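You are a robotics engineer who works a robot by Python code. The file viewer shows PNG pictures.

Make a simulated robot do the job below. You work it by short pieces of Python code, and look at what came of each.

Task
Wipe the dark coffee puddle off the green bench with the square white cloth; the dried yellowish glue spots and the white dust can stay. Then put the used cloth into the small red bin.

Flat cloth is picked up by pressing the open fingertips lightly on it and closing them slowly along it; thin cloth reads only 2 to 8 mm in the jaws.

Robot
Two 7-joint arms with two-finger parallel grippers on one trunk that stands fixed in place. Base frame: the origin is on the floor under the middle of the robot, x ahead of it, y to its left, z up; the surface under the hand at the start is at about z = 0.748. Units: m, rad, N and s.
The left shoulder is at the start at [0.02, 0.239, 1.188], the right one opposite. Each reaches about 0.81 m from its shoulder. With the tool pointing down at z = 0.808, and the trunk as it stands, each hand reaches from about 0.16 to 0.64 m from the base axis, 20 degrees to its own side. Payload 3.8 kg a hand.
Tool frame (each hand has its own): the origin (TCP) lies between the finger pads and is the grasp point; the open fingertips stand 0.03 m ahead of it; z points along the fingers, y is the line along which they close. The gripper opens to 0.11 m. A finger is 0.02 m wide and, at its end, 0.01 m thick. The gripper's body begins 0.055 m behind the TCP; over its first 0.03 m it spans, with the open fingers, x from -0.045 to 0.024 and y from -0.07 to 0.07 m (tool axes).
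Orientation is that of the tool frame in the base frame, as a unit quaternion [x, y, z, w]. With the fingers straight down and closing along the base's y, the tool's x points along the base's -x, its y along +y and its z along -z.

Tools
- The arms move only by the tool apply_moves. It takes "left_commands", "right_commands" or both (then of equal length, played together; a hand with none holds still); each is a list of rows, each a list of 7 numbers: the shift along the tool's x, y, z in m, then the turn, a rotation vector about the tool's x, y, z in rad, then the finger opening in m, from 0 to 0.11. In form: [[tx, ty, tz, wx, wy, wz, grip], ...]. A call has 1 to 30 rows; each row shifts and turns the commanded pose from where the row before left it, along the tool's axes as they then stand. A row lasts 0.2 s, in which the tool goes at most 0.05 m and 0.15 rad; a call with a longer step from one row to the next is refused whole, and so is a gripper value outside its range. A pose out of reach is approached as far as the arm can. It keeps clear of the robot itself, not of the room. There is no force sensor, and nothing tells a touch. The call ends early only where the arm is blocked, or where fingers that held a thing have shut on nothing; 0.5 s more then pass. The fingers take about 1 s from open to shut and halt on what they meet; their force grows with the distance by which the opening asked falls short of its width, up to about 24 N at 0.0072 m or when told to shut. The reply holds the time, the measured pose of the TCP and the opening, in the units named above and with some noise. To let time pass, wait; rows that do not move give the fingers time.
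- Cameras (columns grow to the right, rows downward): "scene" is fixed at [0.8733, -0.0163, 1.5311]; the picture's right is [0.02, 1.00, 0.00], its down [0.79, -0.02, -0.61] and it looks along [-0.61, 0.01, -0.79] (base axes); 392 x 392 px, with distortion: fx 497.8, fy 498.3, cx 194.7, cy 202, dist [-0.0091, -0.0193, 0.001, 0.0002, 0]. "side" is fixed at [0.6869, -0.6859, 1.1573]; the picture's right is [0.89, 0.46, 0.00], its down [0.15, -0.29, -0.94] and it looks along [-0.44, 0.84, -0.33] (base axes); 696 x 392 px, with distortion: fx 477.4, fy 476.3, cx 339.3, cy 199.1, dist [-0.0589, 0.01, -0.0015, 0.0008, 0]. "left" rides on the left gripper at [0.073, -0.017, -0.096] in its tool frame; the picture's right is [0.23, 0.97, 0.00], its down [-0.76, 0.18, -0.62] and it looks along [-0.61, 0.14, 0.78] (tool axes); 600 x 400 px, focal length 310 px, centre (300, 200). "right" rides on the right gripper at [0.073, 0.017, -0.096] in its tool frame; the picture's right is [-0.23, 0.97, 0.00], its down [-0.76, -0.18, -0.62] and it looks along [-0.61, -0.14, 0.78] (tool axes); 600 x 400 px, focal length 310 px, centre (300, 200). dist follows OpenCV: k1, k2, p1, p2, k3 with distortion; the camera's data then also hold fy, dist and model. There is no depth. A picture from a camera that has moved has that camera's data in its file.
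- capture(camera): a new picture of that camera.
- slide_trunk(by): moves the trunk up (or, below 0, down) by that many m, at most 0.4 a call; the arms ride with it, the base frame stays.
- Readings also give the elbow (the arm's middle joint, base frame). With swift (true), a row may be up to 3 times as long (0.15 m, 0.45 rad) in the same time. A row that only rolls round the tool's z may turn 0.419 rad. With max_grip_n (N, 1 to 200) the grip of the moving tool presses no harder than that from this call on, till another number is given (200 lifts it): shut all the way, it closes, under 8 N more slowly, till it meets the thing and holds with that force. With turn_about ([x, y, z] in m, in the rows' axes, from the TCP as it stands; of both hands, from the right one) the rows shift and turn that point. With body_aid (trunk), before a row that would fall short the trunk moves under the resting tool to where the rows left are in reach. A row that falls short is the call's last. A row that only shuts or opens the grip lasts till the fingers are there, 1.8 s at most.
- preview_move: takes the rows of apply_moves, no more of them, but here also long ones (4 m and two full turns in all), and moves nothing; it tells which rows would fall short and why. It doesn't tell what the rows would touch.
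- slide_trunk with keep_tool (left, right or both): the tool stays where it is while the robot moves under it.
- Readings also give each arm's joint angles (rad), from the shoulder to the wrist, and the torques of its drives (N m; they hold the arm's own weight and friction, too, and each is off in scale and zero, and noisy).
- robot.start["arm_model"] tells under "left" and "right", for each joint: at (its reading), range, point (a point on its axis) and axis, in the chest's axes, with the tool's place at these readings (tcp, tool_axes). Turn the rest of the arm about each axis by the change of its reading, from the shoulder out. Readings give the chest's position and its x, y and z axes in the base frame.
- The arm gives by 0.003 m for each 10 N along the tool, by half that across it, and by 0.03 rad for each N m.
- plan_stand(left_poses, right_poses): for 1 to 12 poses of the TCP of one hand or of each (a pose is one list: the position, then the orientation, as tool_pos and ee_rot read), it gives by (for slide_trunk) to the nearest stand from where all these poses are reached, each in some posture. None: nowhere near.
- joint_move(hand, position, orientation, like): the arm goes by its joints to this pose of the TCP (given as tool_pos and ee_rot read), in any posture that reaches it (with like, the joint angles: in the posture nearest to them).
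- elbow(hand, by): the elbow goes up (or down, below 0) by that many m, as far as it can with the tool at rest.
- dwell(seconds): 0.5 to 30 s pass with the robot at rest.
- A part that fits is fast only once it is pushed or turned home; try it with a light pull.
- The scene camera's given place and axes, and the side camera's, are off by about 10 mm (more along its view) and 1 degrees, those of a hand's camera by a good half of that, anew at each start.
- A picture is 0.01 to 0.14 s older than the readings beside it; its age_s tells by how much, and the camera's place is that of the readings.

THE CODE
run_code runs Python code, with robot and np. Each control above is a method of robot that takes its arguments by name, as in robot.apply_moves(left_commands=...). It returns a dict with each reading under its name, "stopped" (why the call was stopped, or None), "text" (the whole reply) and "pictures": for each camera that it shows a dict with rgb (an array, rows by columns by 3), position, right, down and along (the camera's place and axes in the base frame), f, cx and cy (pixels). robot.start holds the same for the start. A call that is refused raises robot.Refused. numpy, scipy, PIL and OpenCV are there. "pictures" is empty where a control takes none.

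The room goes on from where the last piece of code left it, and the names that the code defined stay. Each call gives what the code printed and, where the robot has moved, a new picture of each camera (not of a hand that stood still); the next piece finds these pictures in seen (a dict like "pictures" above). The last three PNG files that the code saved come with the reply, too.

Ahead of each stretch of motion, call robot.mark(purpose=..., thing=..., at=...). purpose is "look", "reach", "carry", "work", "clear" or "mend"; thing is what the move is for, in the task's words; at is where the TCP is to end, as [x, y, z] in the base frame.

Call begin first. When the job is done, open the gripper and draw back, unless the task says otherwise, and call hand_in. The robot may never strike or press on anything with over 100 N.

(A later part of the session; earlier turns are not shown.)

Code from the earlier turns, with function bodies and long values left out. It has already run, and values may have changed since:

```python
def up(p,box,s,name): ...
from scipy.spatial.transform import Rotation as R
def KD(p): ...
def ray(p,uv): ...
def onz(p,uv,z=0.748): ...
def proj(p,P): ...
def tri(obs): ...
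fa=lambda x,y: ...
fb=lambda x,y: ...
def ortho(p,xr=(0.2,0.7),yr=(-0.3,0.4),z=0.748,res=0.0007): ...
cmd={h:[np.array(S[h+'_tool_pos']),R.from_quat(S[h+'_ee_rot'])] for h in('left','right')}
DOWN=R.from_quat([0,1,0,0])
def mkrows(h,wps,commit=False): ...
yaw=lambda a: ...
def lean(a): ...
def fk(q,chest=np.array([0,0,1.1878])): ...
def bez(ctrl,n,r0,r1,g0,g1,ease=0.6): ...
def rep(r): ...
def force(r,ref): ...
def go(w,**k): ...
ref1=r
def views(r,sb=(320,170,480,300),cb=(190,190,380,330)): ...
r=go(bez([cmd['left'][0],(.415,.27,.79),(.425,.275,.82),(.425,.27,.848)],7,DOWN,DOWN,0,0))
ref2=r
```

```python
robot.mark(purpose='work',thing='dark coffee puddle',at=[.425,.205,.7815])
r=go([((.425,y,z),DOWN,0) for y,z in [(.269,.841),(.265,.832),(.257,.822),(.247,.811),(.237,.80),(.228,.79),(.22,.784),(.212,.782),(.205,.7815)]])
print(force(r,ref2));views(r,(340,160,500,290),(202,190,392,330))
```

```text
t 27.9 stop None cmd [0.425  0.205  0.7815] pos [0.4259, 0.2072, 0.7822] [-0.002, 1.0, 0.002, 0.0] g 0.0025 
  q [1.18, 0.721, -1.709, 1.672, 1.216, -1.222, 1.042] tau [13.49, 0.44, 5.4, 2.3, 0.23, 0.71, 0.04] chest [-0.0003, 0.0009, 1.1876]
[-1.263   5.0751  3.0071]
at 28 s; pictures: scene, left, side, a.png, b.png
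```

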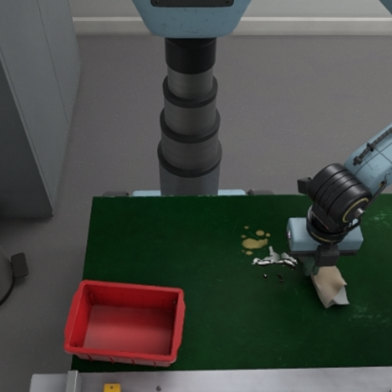

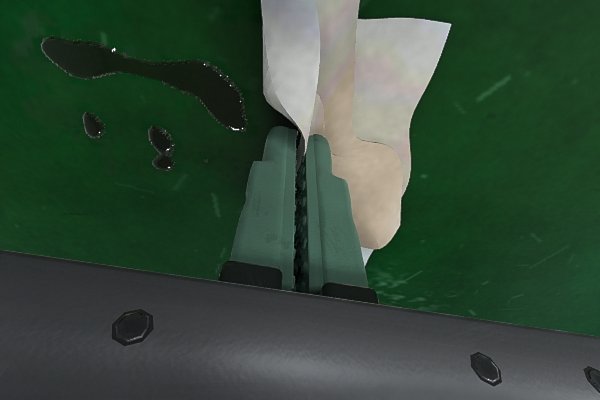

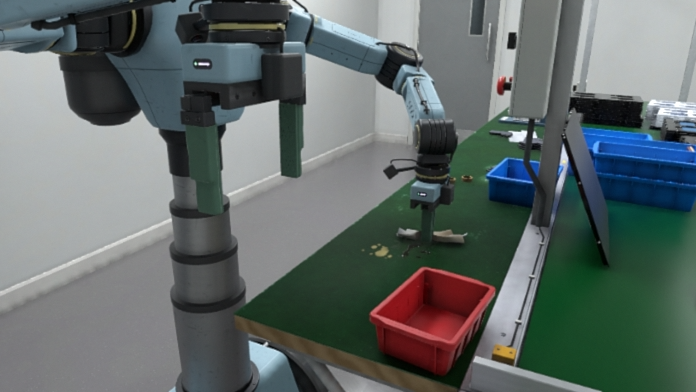

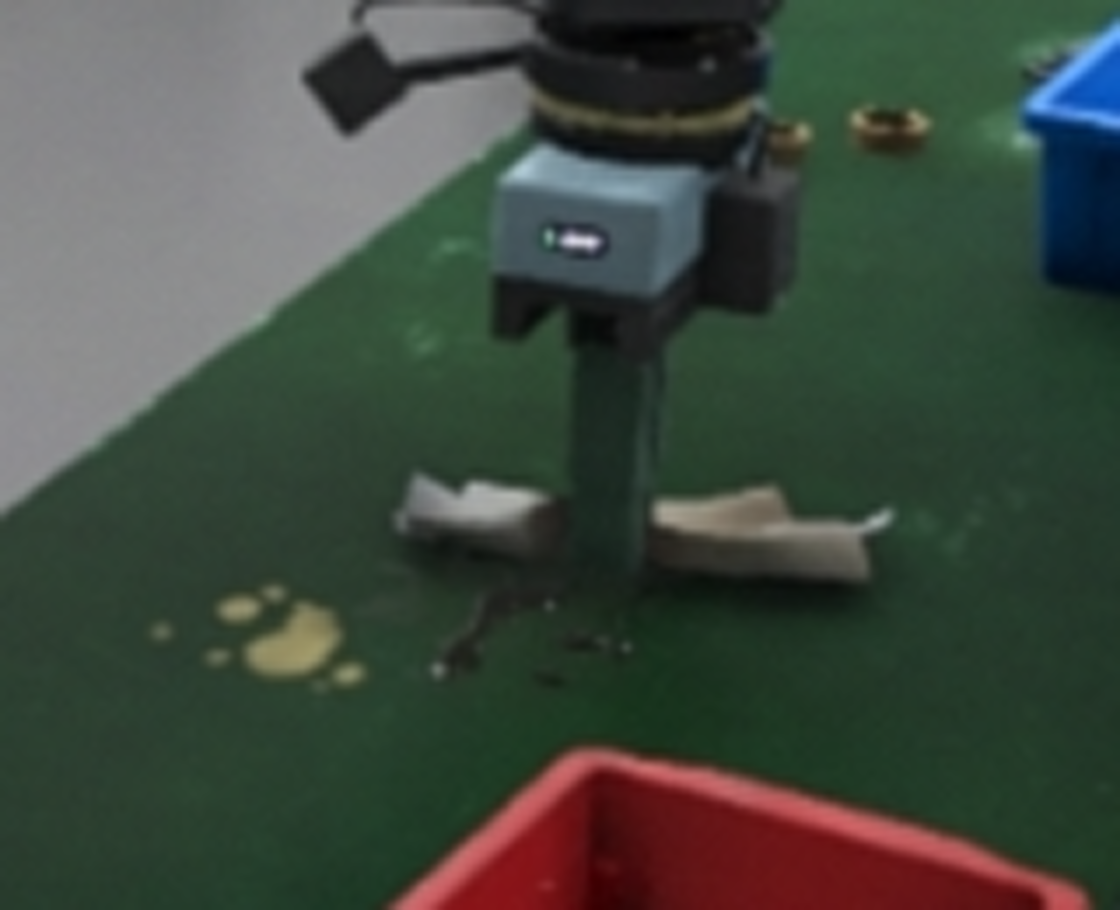

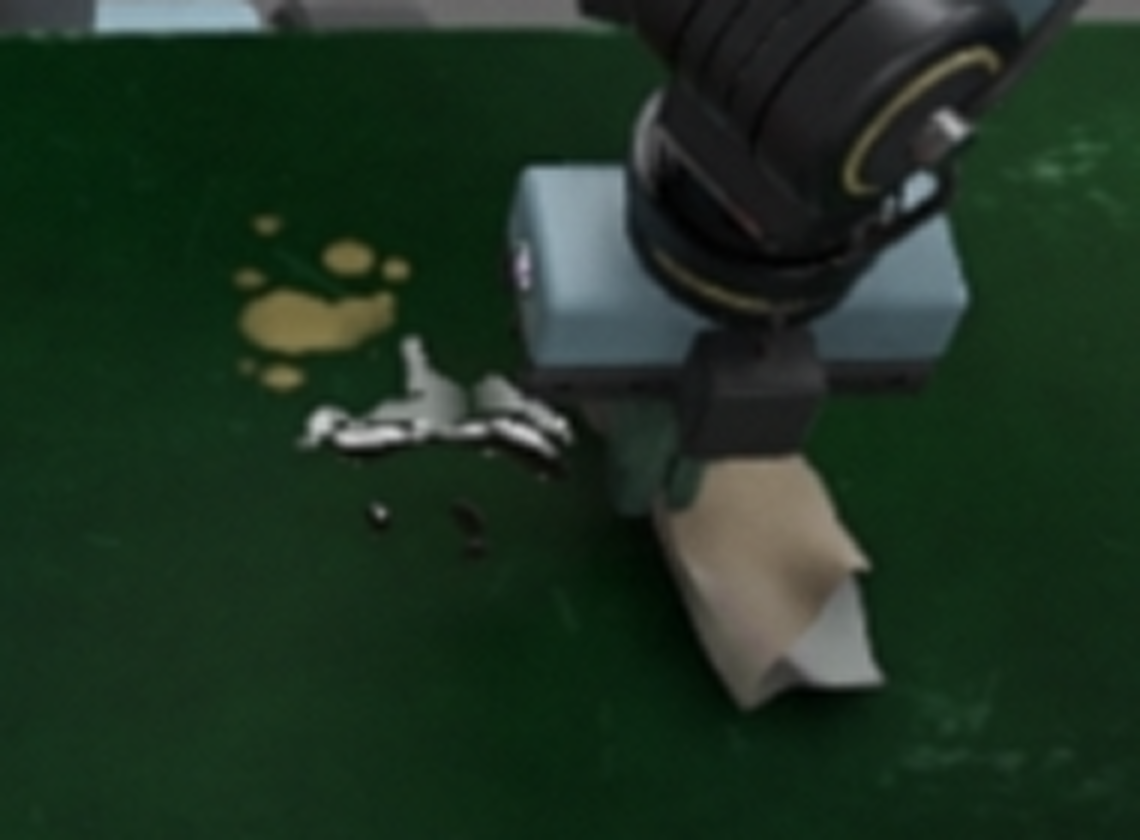

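```python
robot.mark(purpose='work',thing='dark coffee puddle',at=[.412,.05,.781])
ys=np.linspace(.205,.05,31)[1:]
r=go([((np.interp(y,[.05,.12,.205],[.412,.425,.425]),y,.781),DOWN,0) for y in ys])
print(force(r,ref1));views(r,(320,170,480,300),(180,190,370,330))
```

```text
t 34.2 stop None cmd [0.412 0.05  0.781] pos [0.4111, 0.051, 0.7814] [-0.001, 1.0, 0.003, 0.002] g 0.0025 
  q [1.155, 0.333, -1.693, 1.55, 1.166, -1.323, 1.299] tau [12.52, -3.26, 5.21, 2.65, 0.44, 1.21, 0.04] chest [-0.0005, 0.001, 1.1875]
[-0.8657  8.8696  8.2953]
at 34 s; pictures: scene, left, side, a.png, b.png
```

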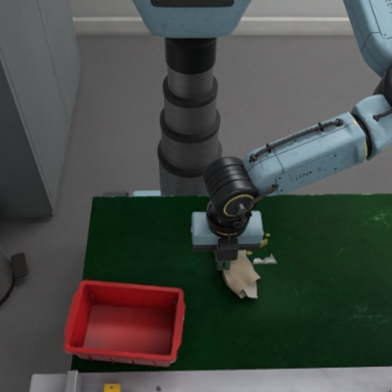

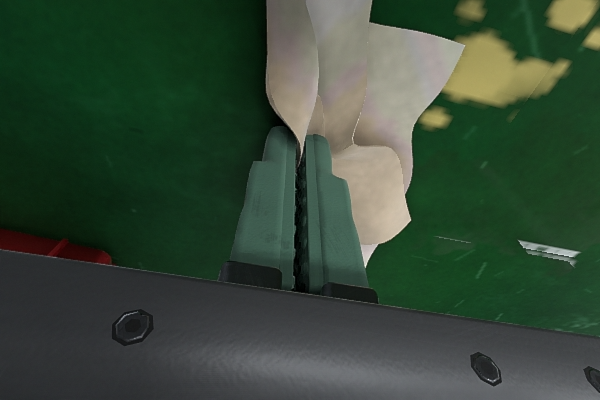

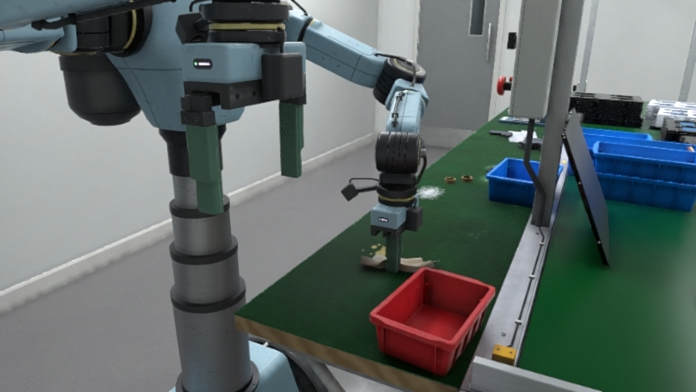

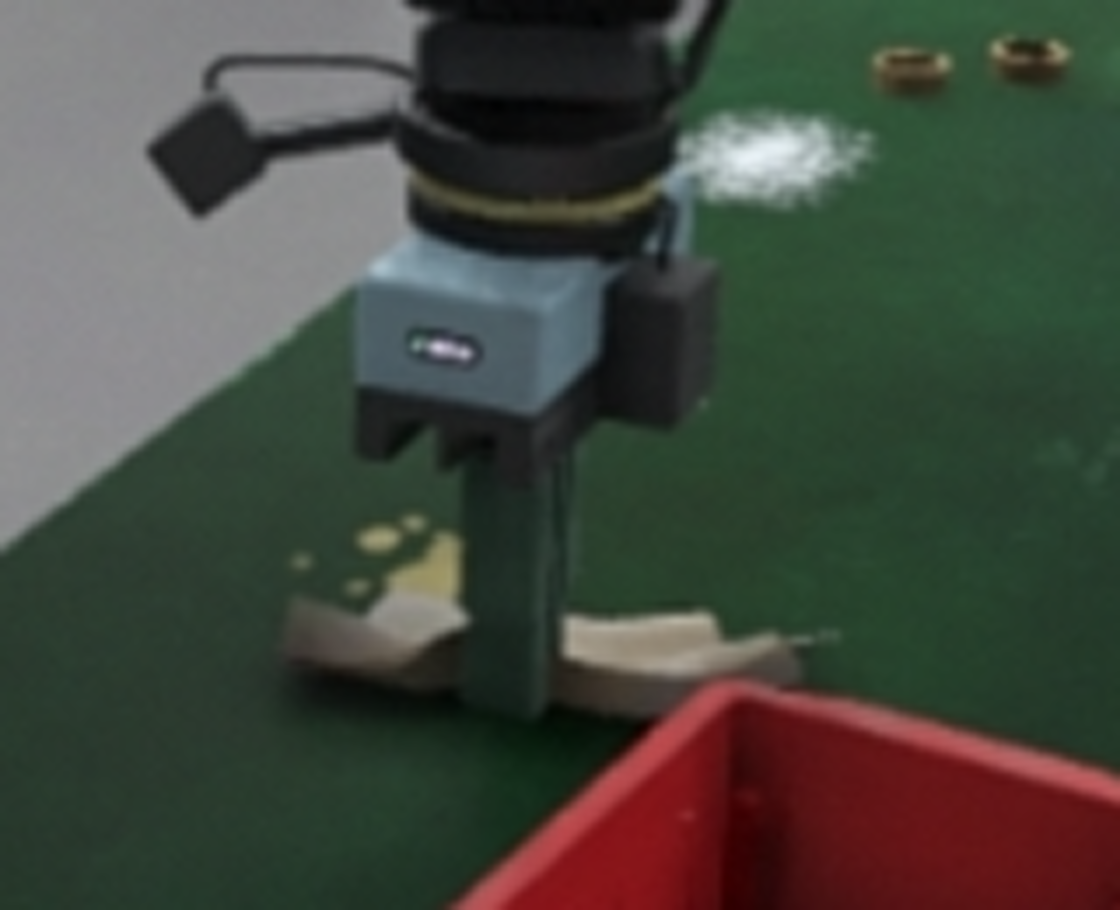

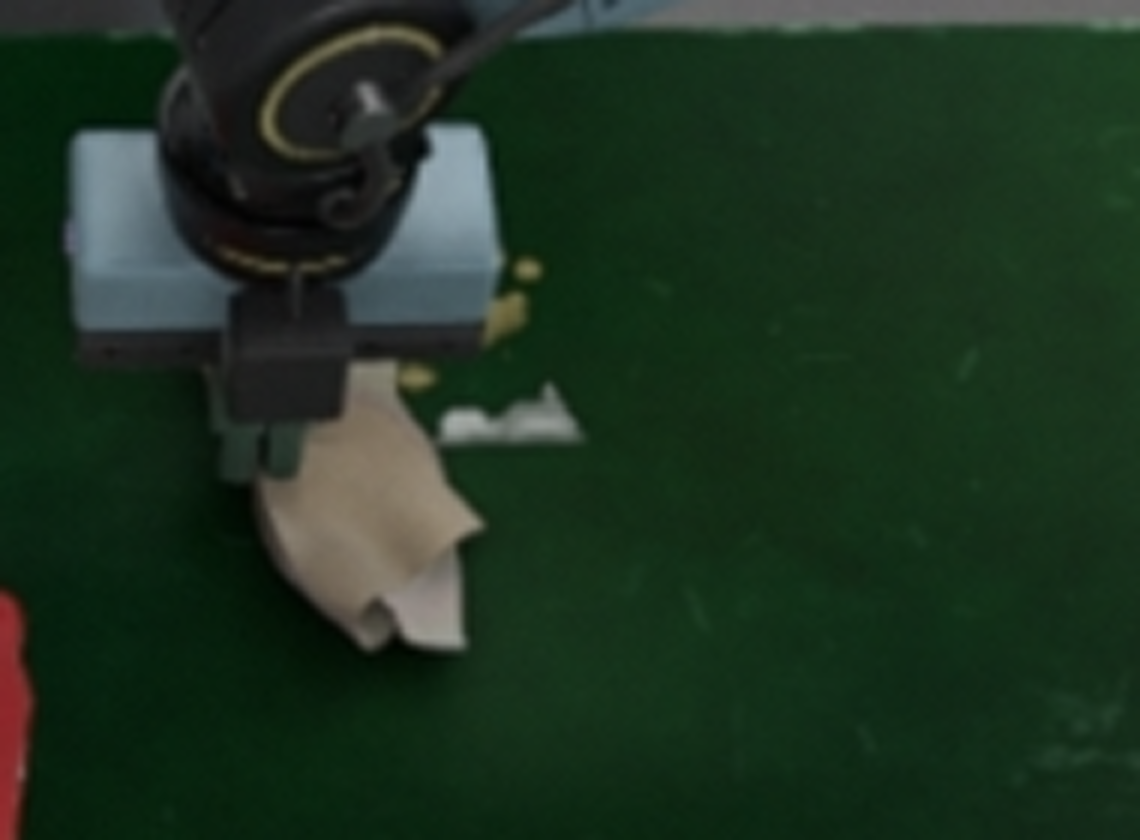

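```python
up(seen['left'],(380,0,600,320),4,'c.png')
robot.dwell(seconds=4)
p={k:robot.capture(camera=k)['pictures'][k] for k in('left','scene')}
up(p['left'],(380,0,600,320),4,'a.png');up(p['scene'],(180,190,370,330),6,'b.png')
```

```text
at 38 s; pictures: scene, side, c.png, a.png, b.png
```

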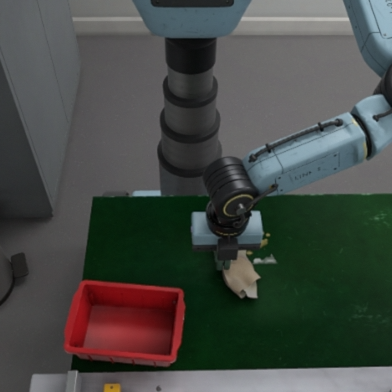

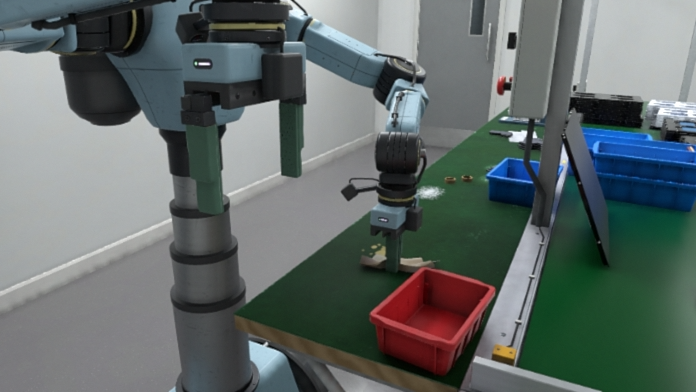

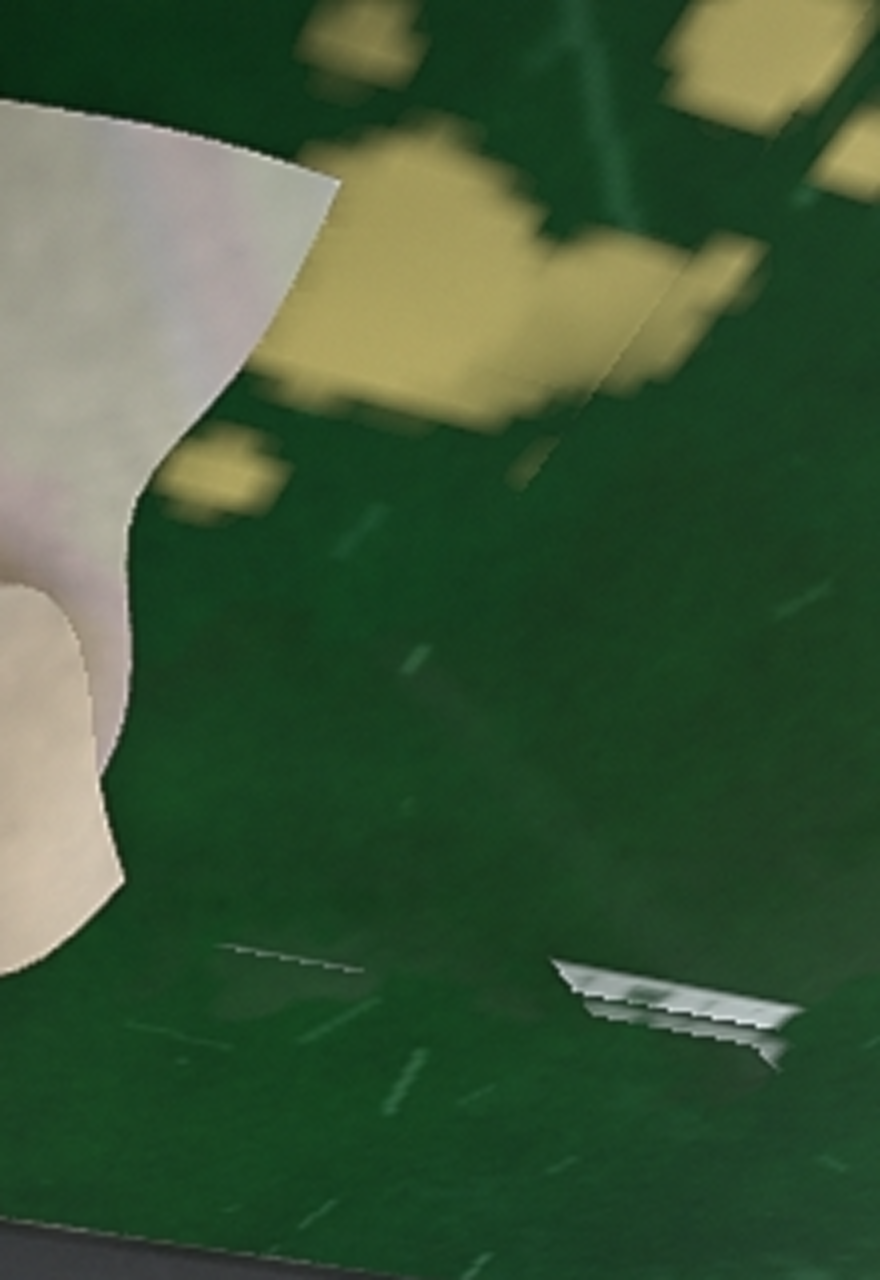

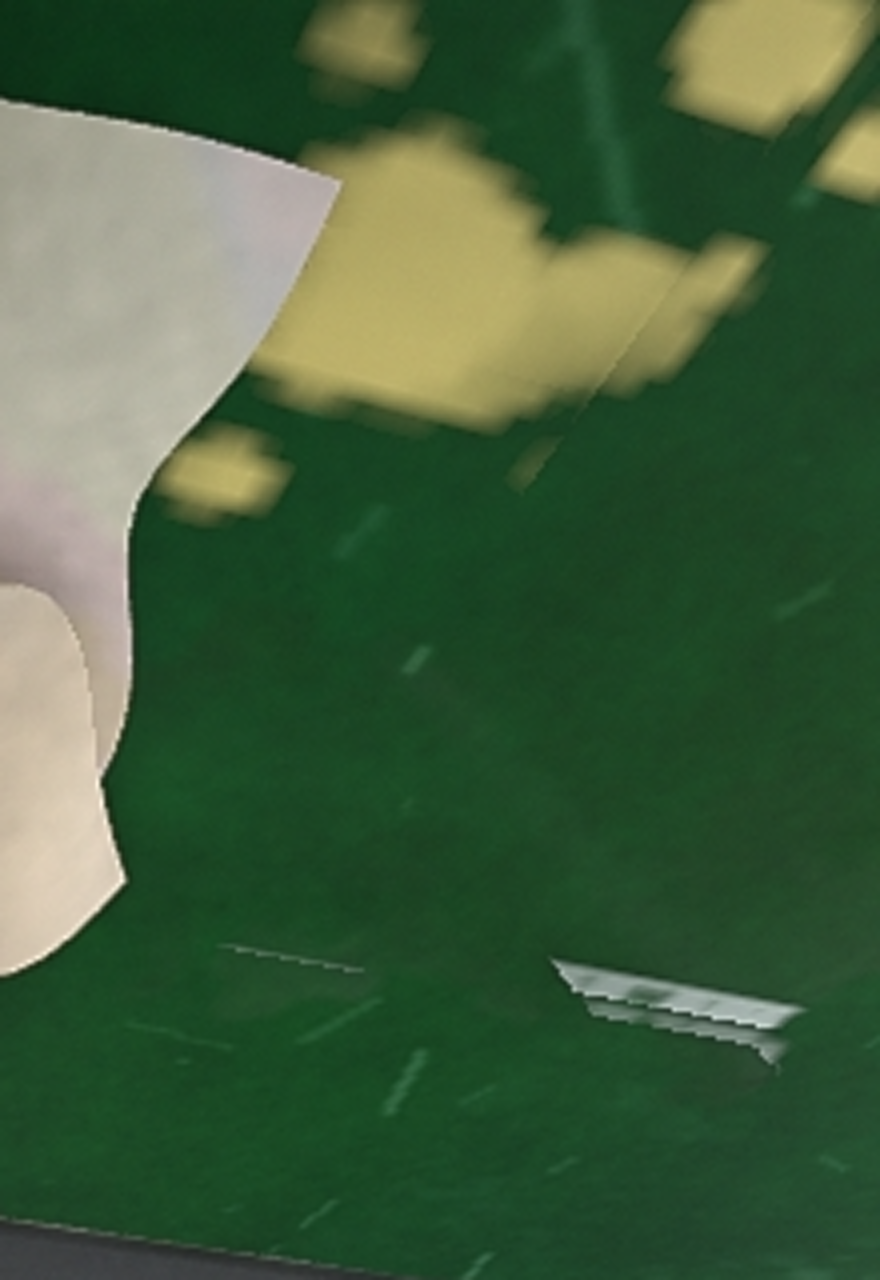

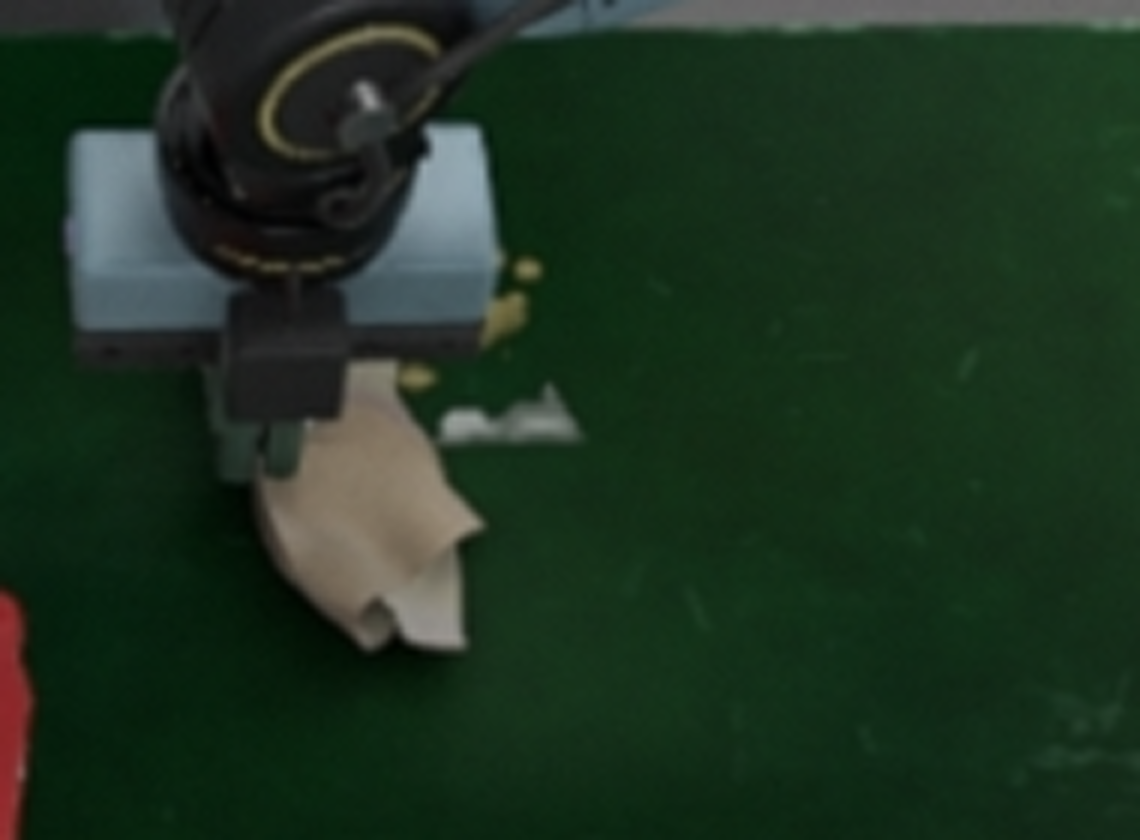

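```python
print(onz(p['left'],(550,250),.756),onz(p['left'],(452,240),.756))
robot.mark(purpose='work',thing='dark coffee puddle',at=[.443,.18,.781])
r=go(bez([cmd['left'][0],(.445,.06,.781),(.447,.10,.781),(.443,.18,.781)],20,DOWN,DOWN,0,0,ease=.2))
print(force(r,ref1));views(r,(320,170,480,300),(180,190,370,330))
```

```text
[0.4352 0.2024 0.756 ] [0.4405 0.143  0.756 ]
t 42.7 stop None cmd [0.443 0.18  0.781] pos [0.4421, 0.1769, 0.7824] [-0.002, 1.0, -0.003, 0.001] g 0.0022 
  q [1.18, 0.627, -1.693, 1.587, 1.232, -1.229, 1.042] tau [13.18, 4.52, 4.18, 0.52, -0.25, -0.75, -0.07] chest [-0.0005, 0.0002, 1.1882]
[ 0.9417 -5.926   3.1435]
at 43 s; pictures: scene, left, side, a.png, b.png
```

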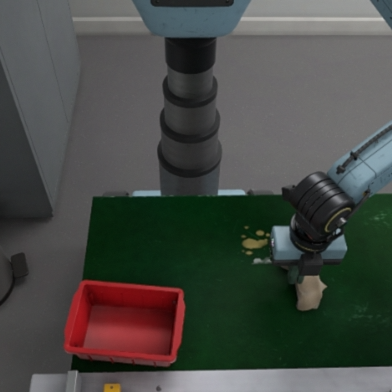

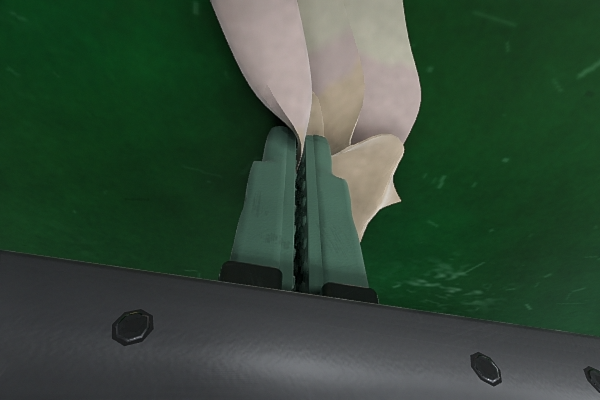

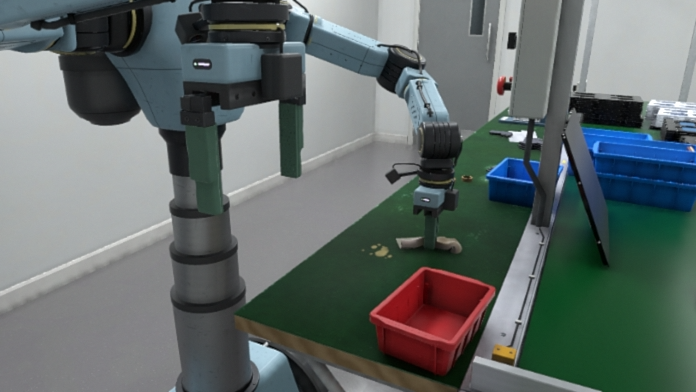

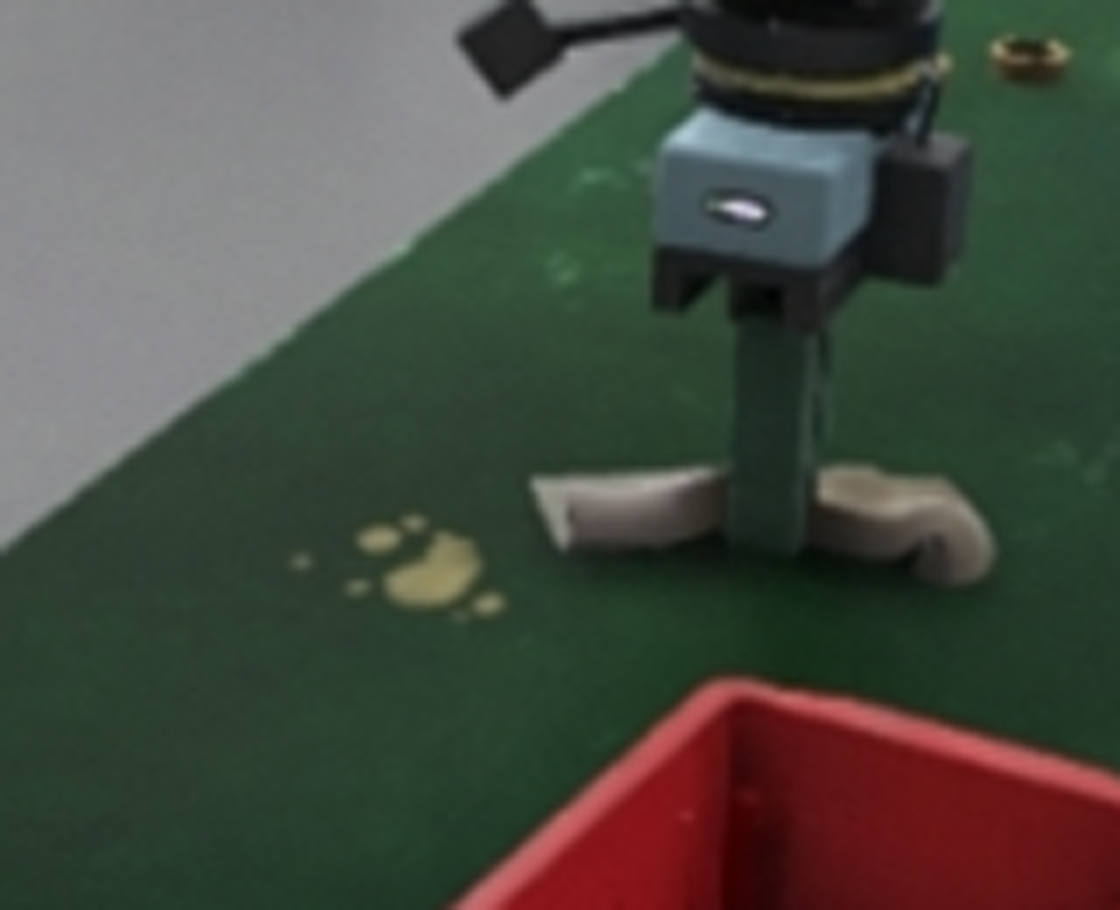

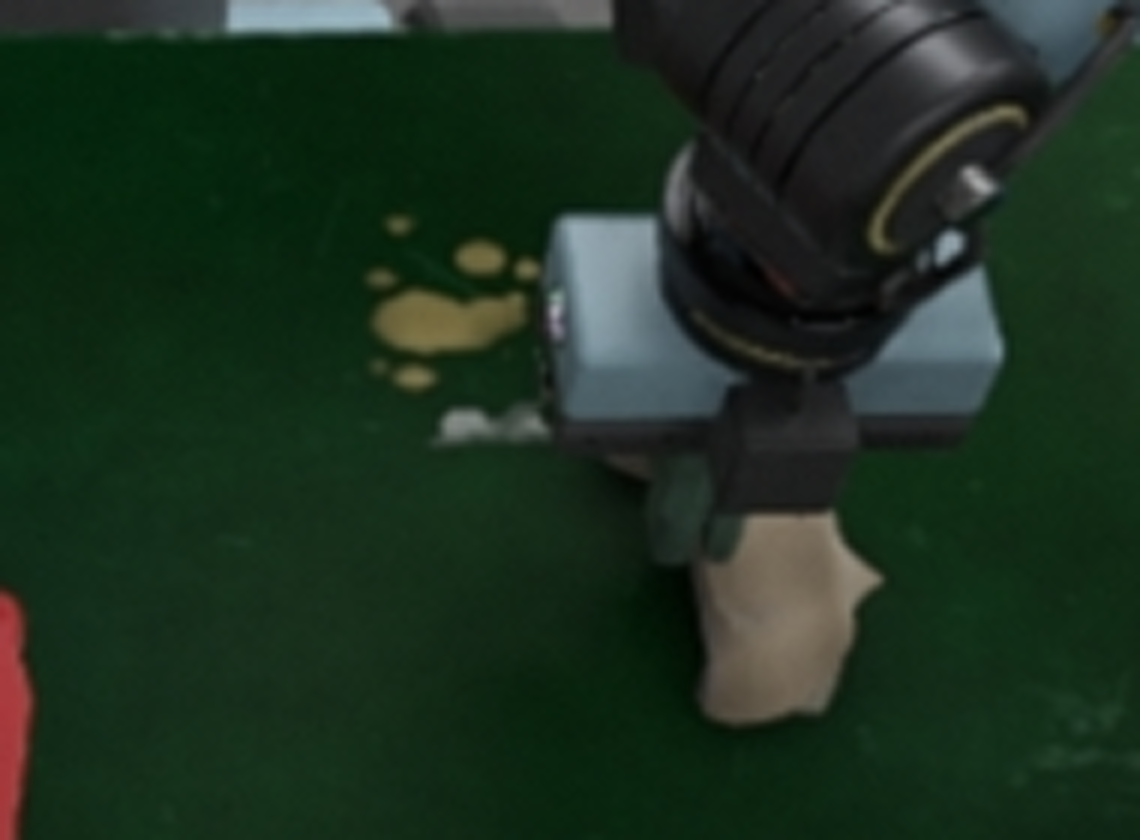

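```python
robot.mark(purpose='work',thing='dark coffee puddle',at=[.404,.06,.780])
w=[((.443,y,.7805),DOWN,0) for y in(.188,.197,.206)]
w+=[((.4235+.0195*np.cos(a),.206+.0195*np.sin(a),.780),DOWN,0) for a in np.linspace(0,np.pi,8)[1:]]
w+=[((.404,y,.780),DOWN,0) for y in np.linspace(.206,.06,21)[1:]]
r=go(w)
print(force(r,ref1));views(r,(320,170,480,300),(180,190,370,330))
```

```text
t 49.1 stop None cmd [0.404 0.06  0.78 ] pos [0.4038, 0.0618, 0.7818] [-0.002, 1.0, 0.004, 0.0] g 0.002 
  q [1.148, 0.37, -1.695, 1.595, 1.155, -1.325, 1.309] tau [12.62, -2.93, 5.49, 2.35, 0.17, 1.6, 0.01] chest [-0.0013, 0.0003, 1.1892]
[-2.2798  9.2491  9.3293]
at 49 s; pictures: scene, left, side, a.png, b.png
```

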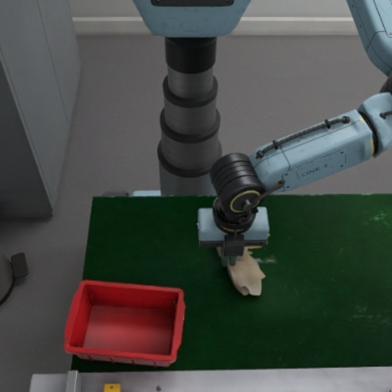

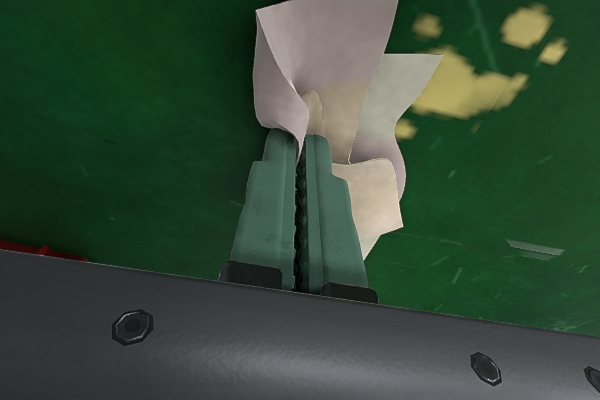

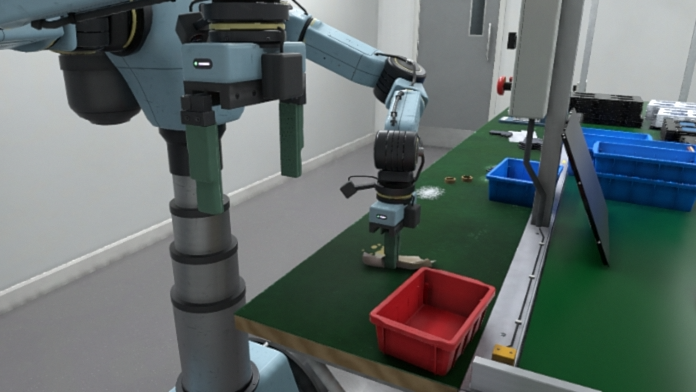

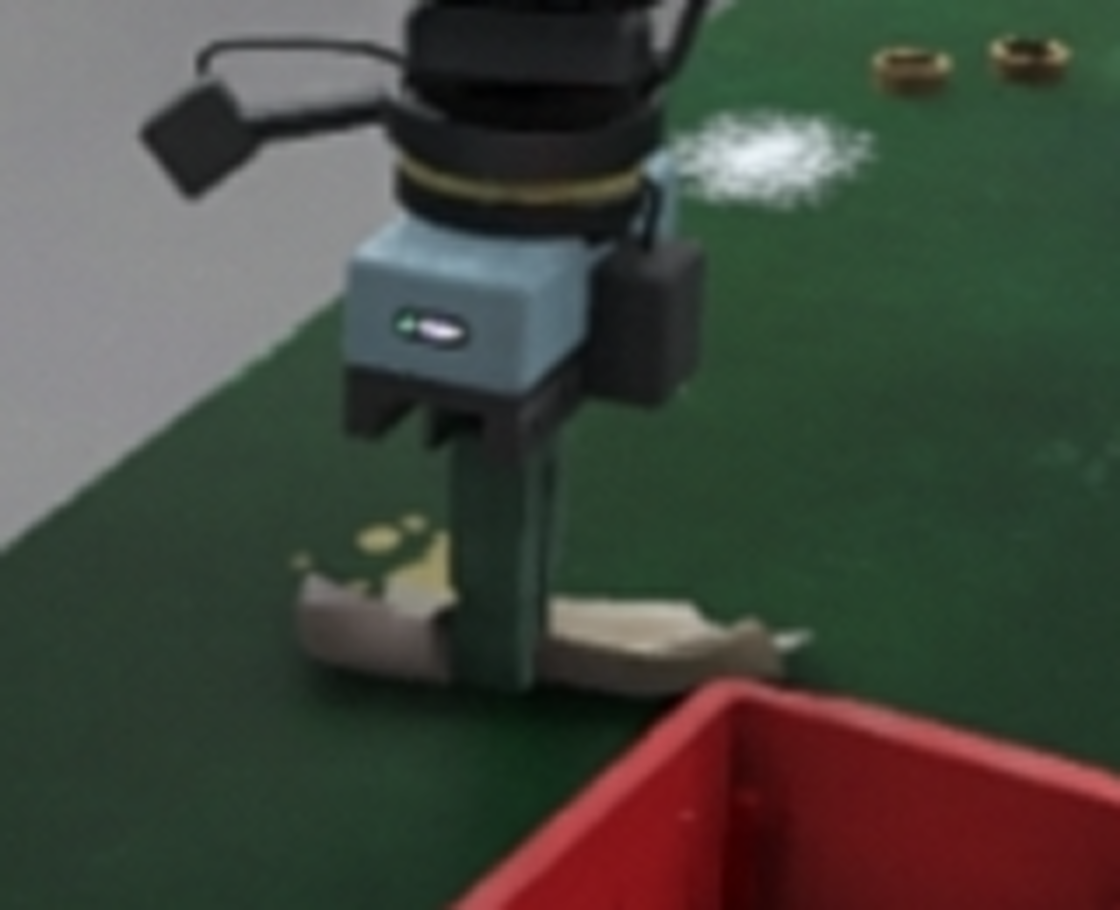

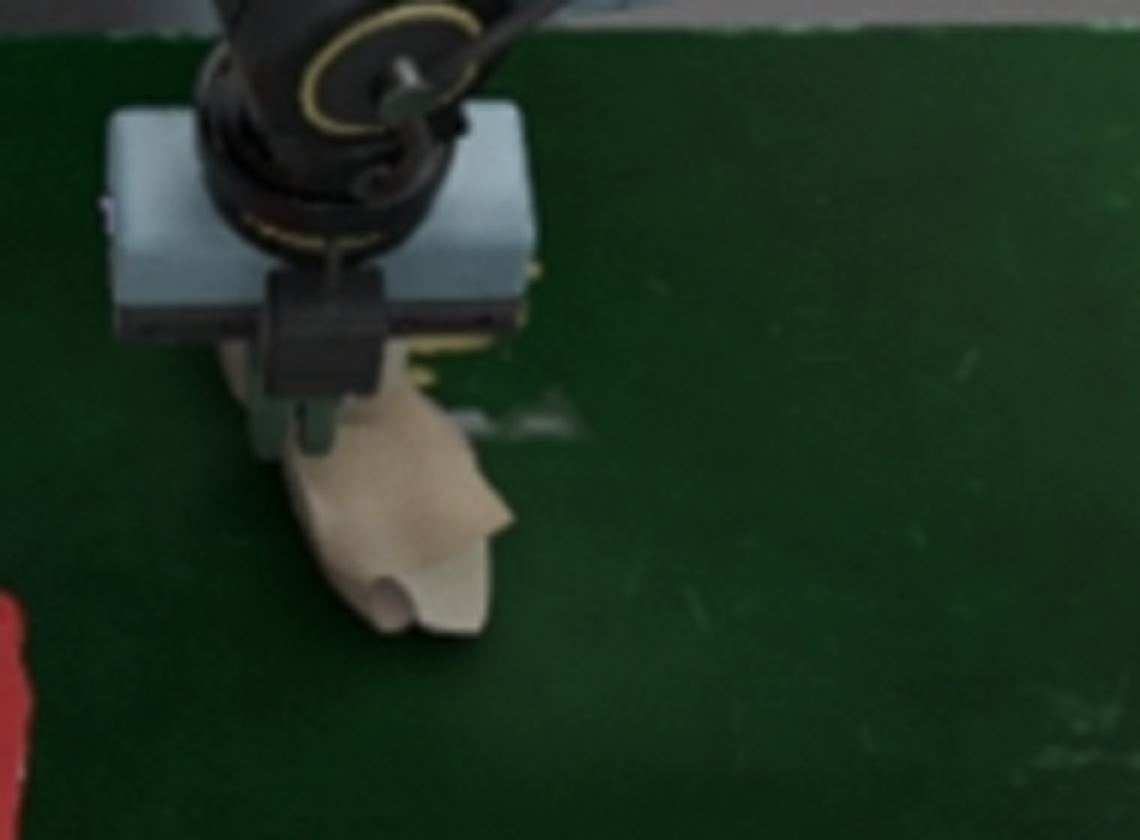

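```python
def avg(cam,n=5):
    ps=[robot.capture(camera=cam)['pictures'][cam] for _ in range(n)]
    q=dict(ps[0]);q['rgb']=np.mean([x['rgb'] for x in ps],0).astype('u1');return q
up(seen['left'],(380,100,600,320),4,'c.png')
robot.dwell(seconds=6)
up(avg('left'),(380,100,600,320),4,'a.png');up(avg('scene'),(180,190,370,330),6,'b.png')
```

```text
at 55 s; pictures: scene, side, c.png, a.png, b.png
```

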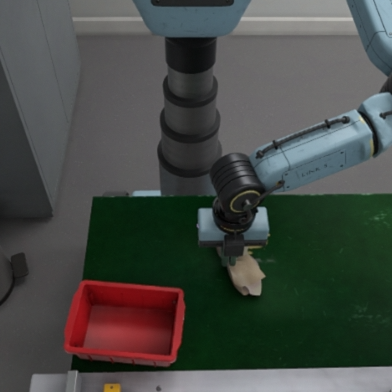

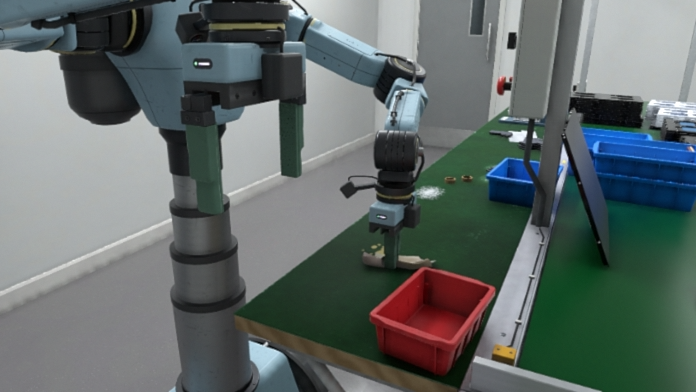

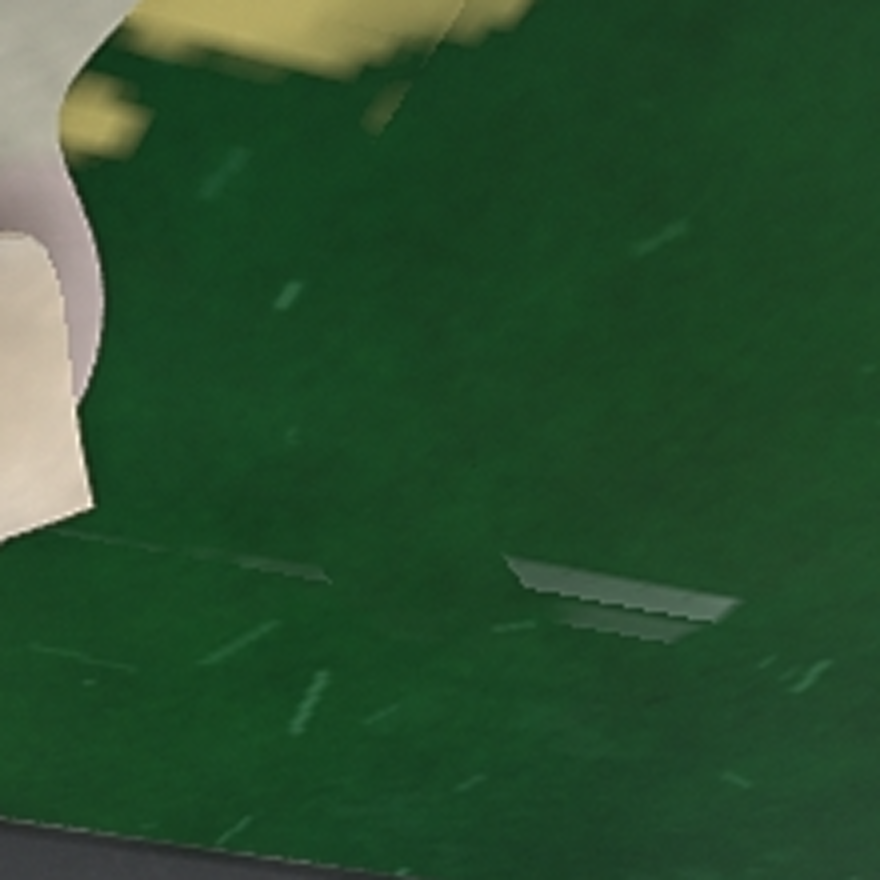

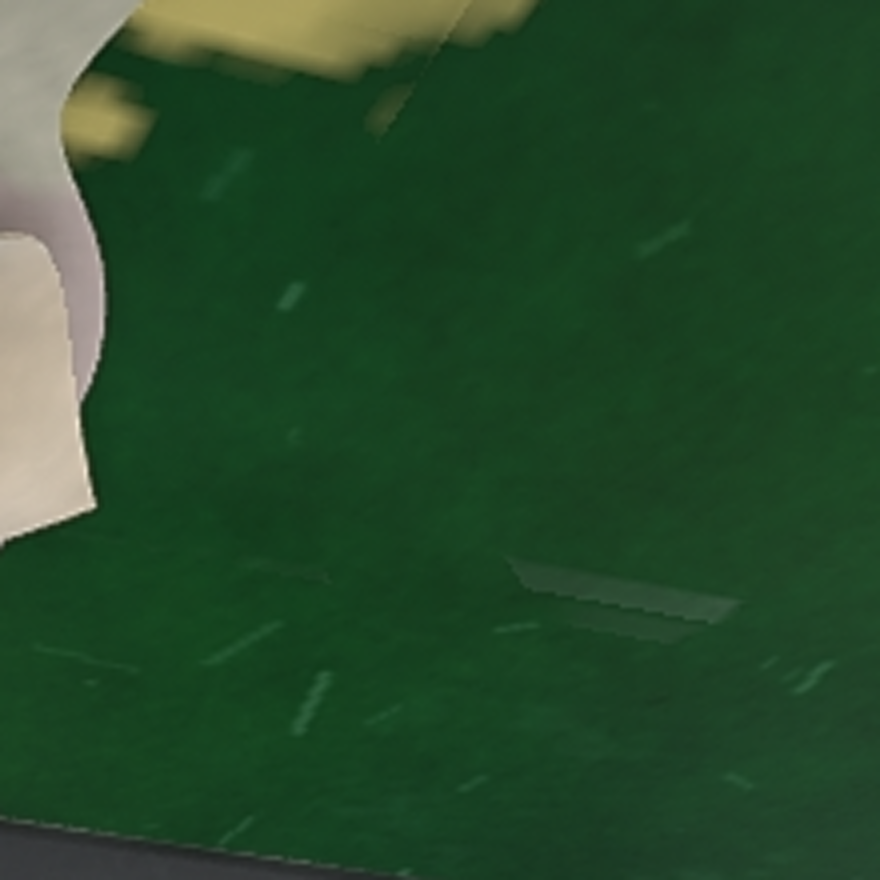

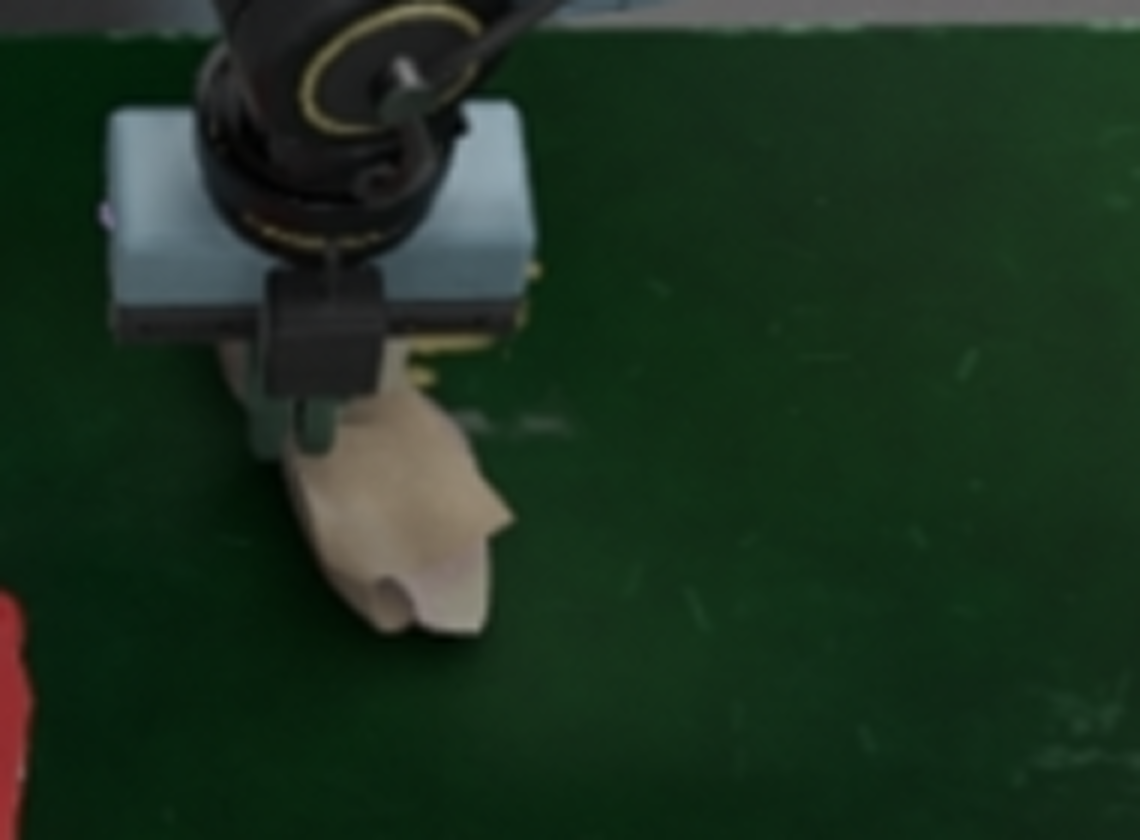

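```python
RB=R.from_rotvec(np.array([-1,-1,0])/np.sqrt(2)*np.radians(14))*yaw(-66)
w=bez([cmd['left'][0],(.404,.06,.90),(.43,.02,.94),(.531,-.105,.92)],14,DOWN,RB,0,0,ease=.5)
pv=robot.preview_move(left_commands=mkrows('left',w+[((.531,-.105,.81),RB,0)]))['text'];print(pv)
if pv.startswith('every'):
    robot.mark(purpose='carry',thing='used cloth to the small red bin',at=[.531,-.105,.82])
    r=go(w);views(r,(340,170,520,385),(50,220,240,380))
```

```text
every row is in reach
t 58.4 stop None cmd [ 0.531 -0.105  0.92 ] pos [0.5312, -0.1058, 0.918] [0.541, 0.832, -0.023, 0.118] g 0.0019 
  q [1.405, -0.112, -1.585, 0.958, 1.358, -1.248, -0.061] tau [18.35, -0.58, 5.25, 1.33, -0.16, 0.42, 0.02] chest [0.0008, -0.0008, 1.1877]
at 59 s; pictures: scene, left, side, a.png, b.png
```

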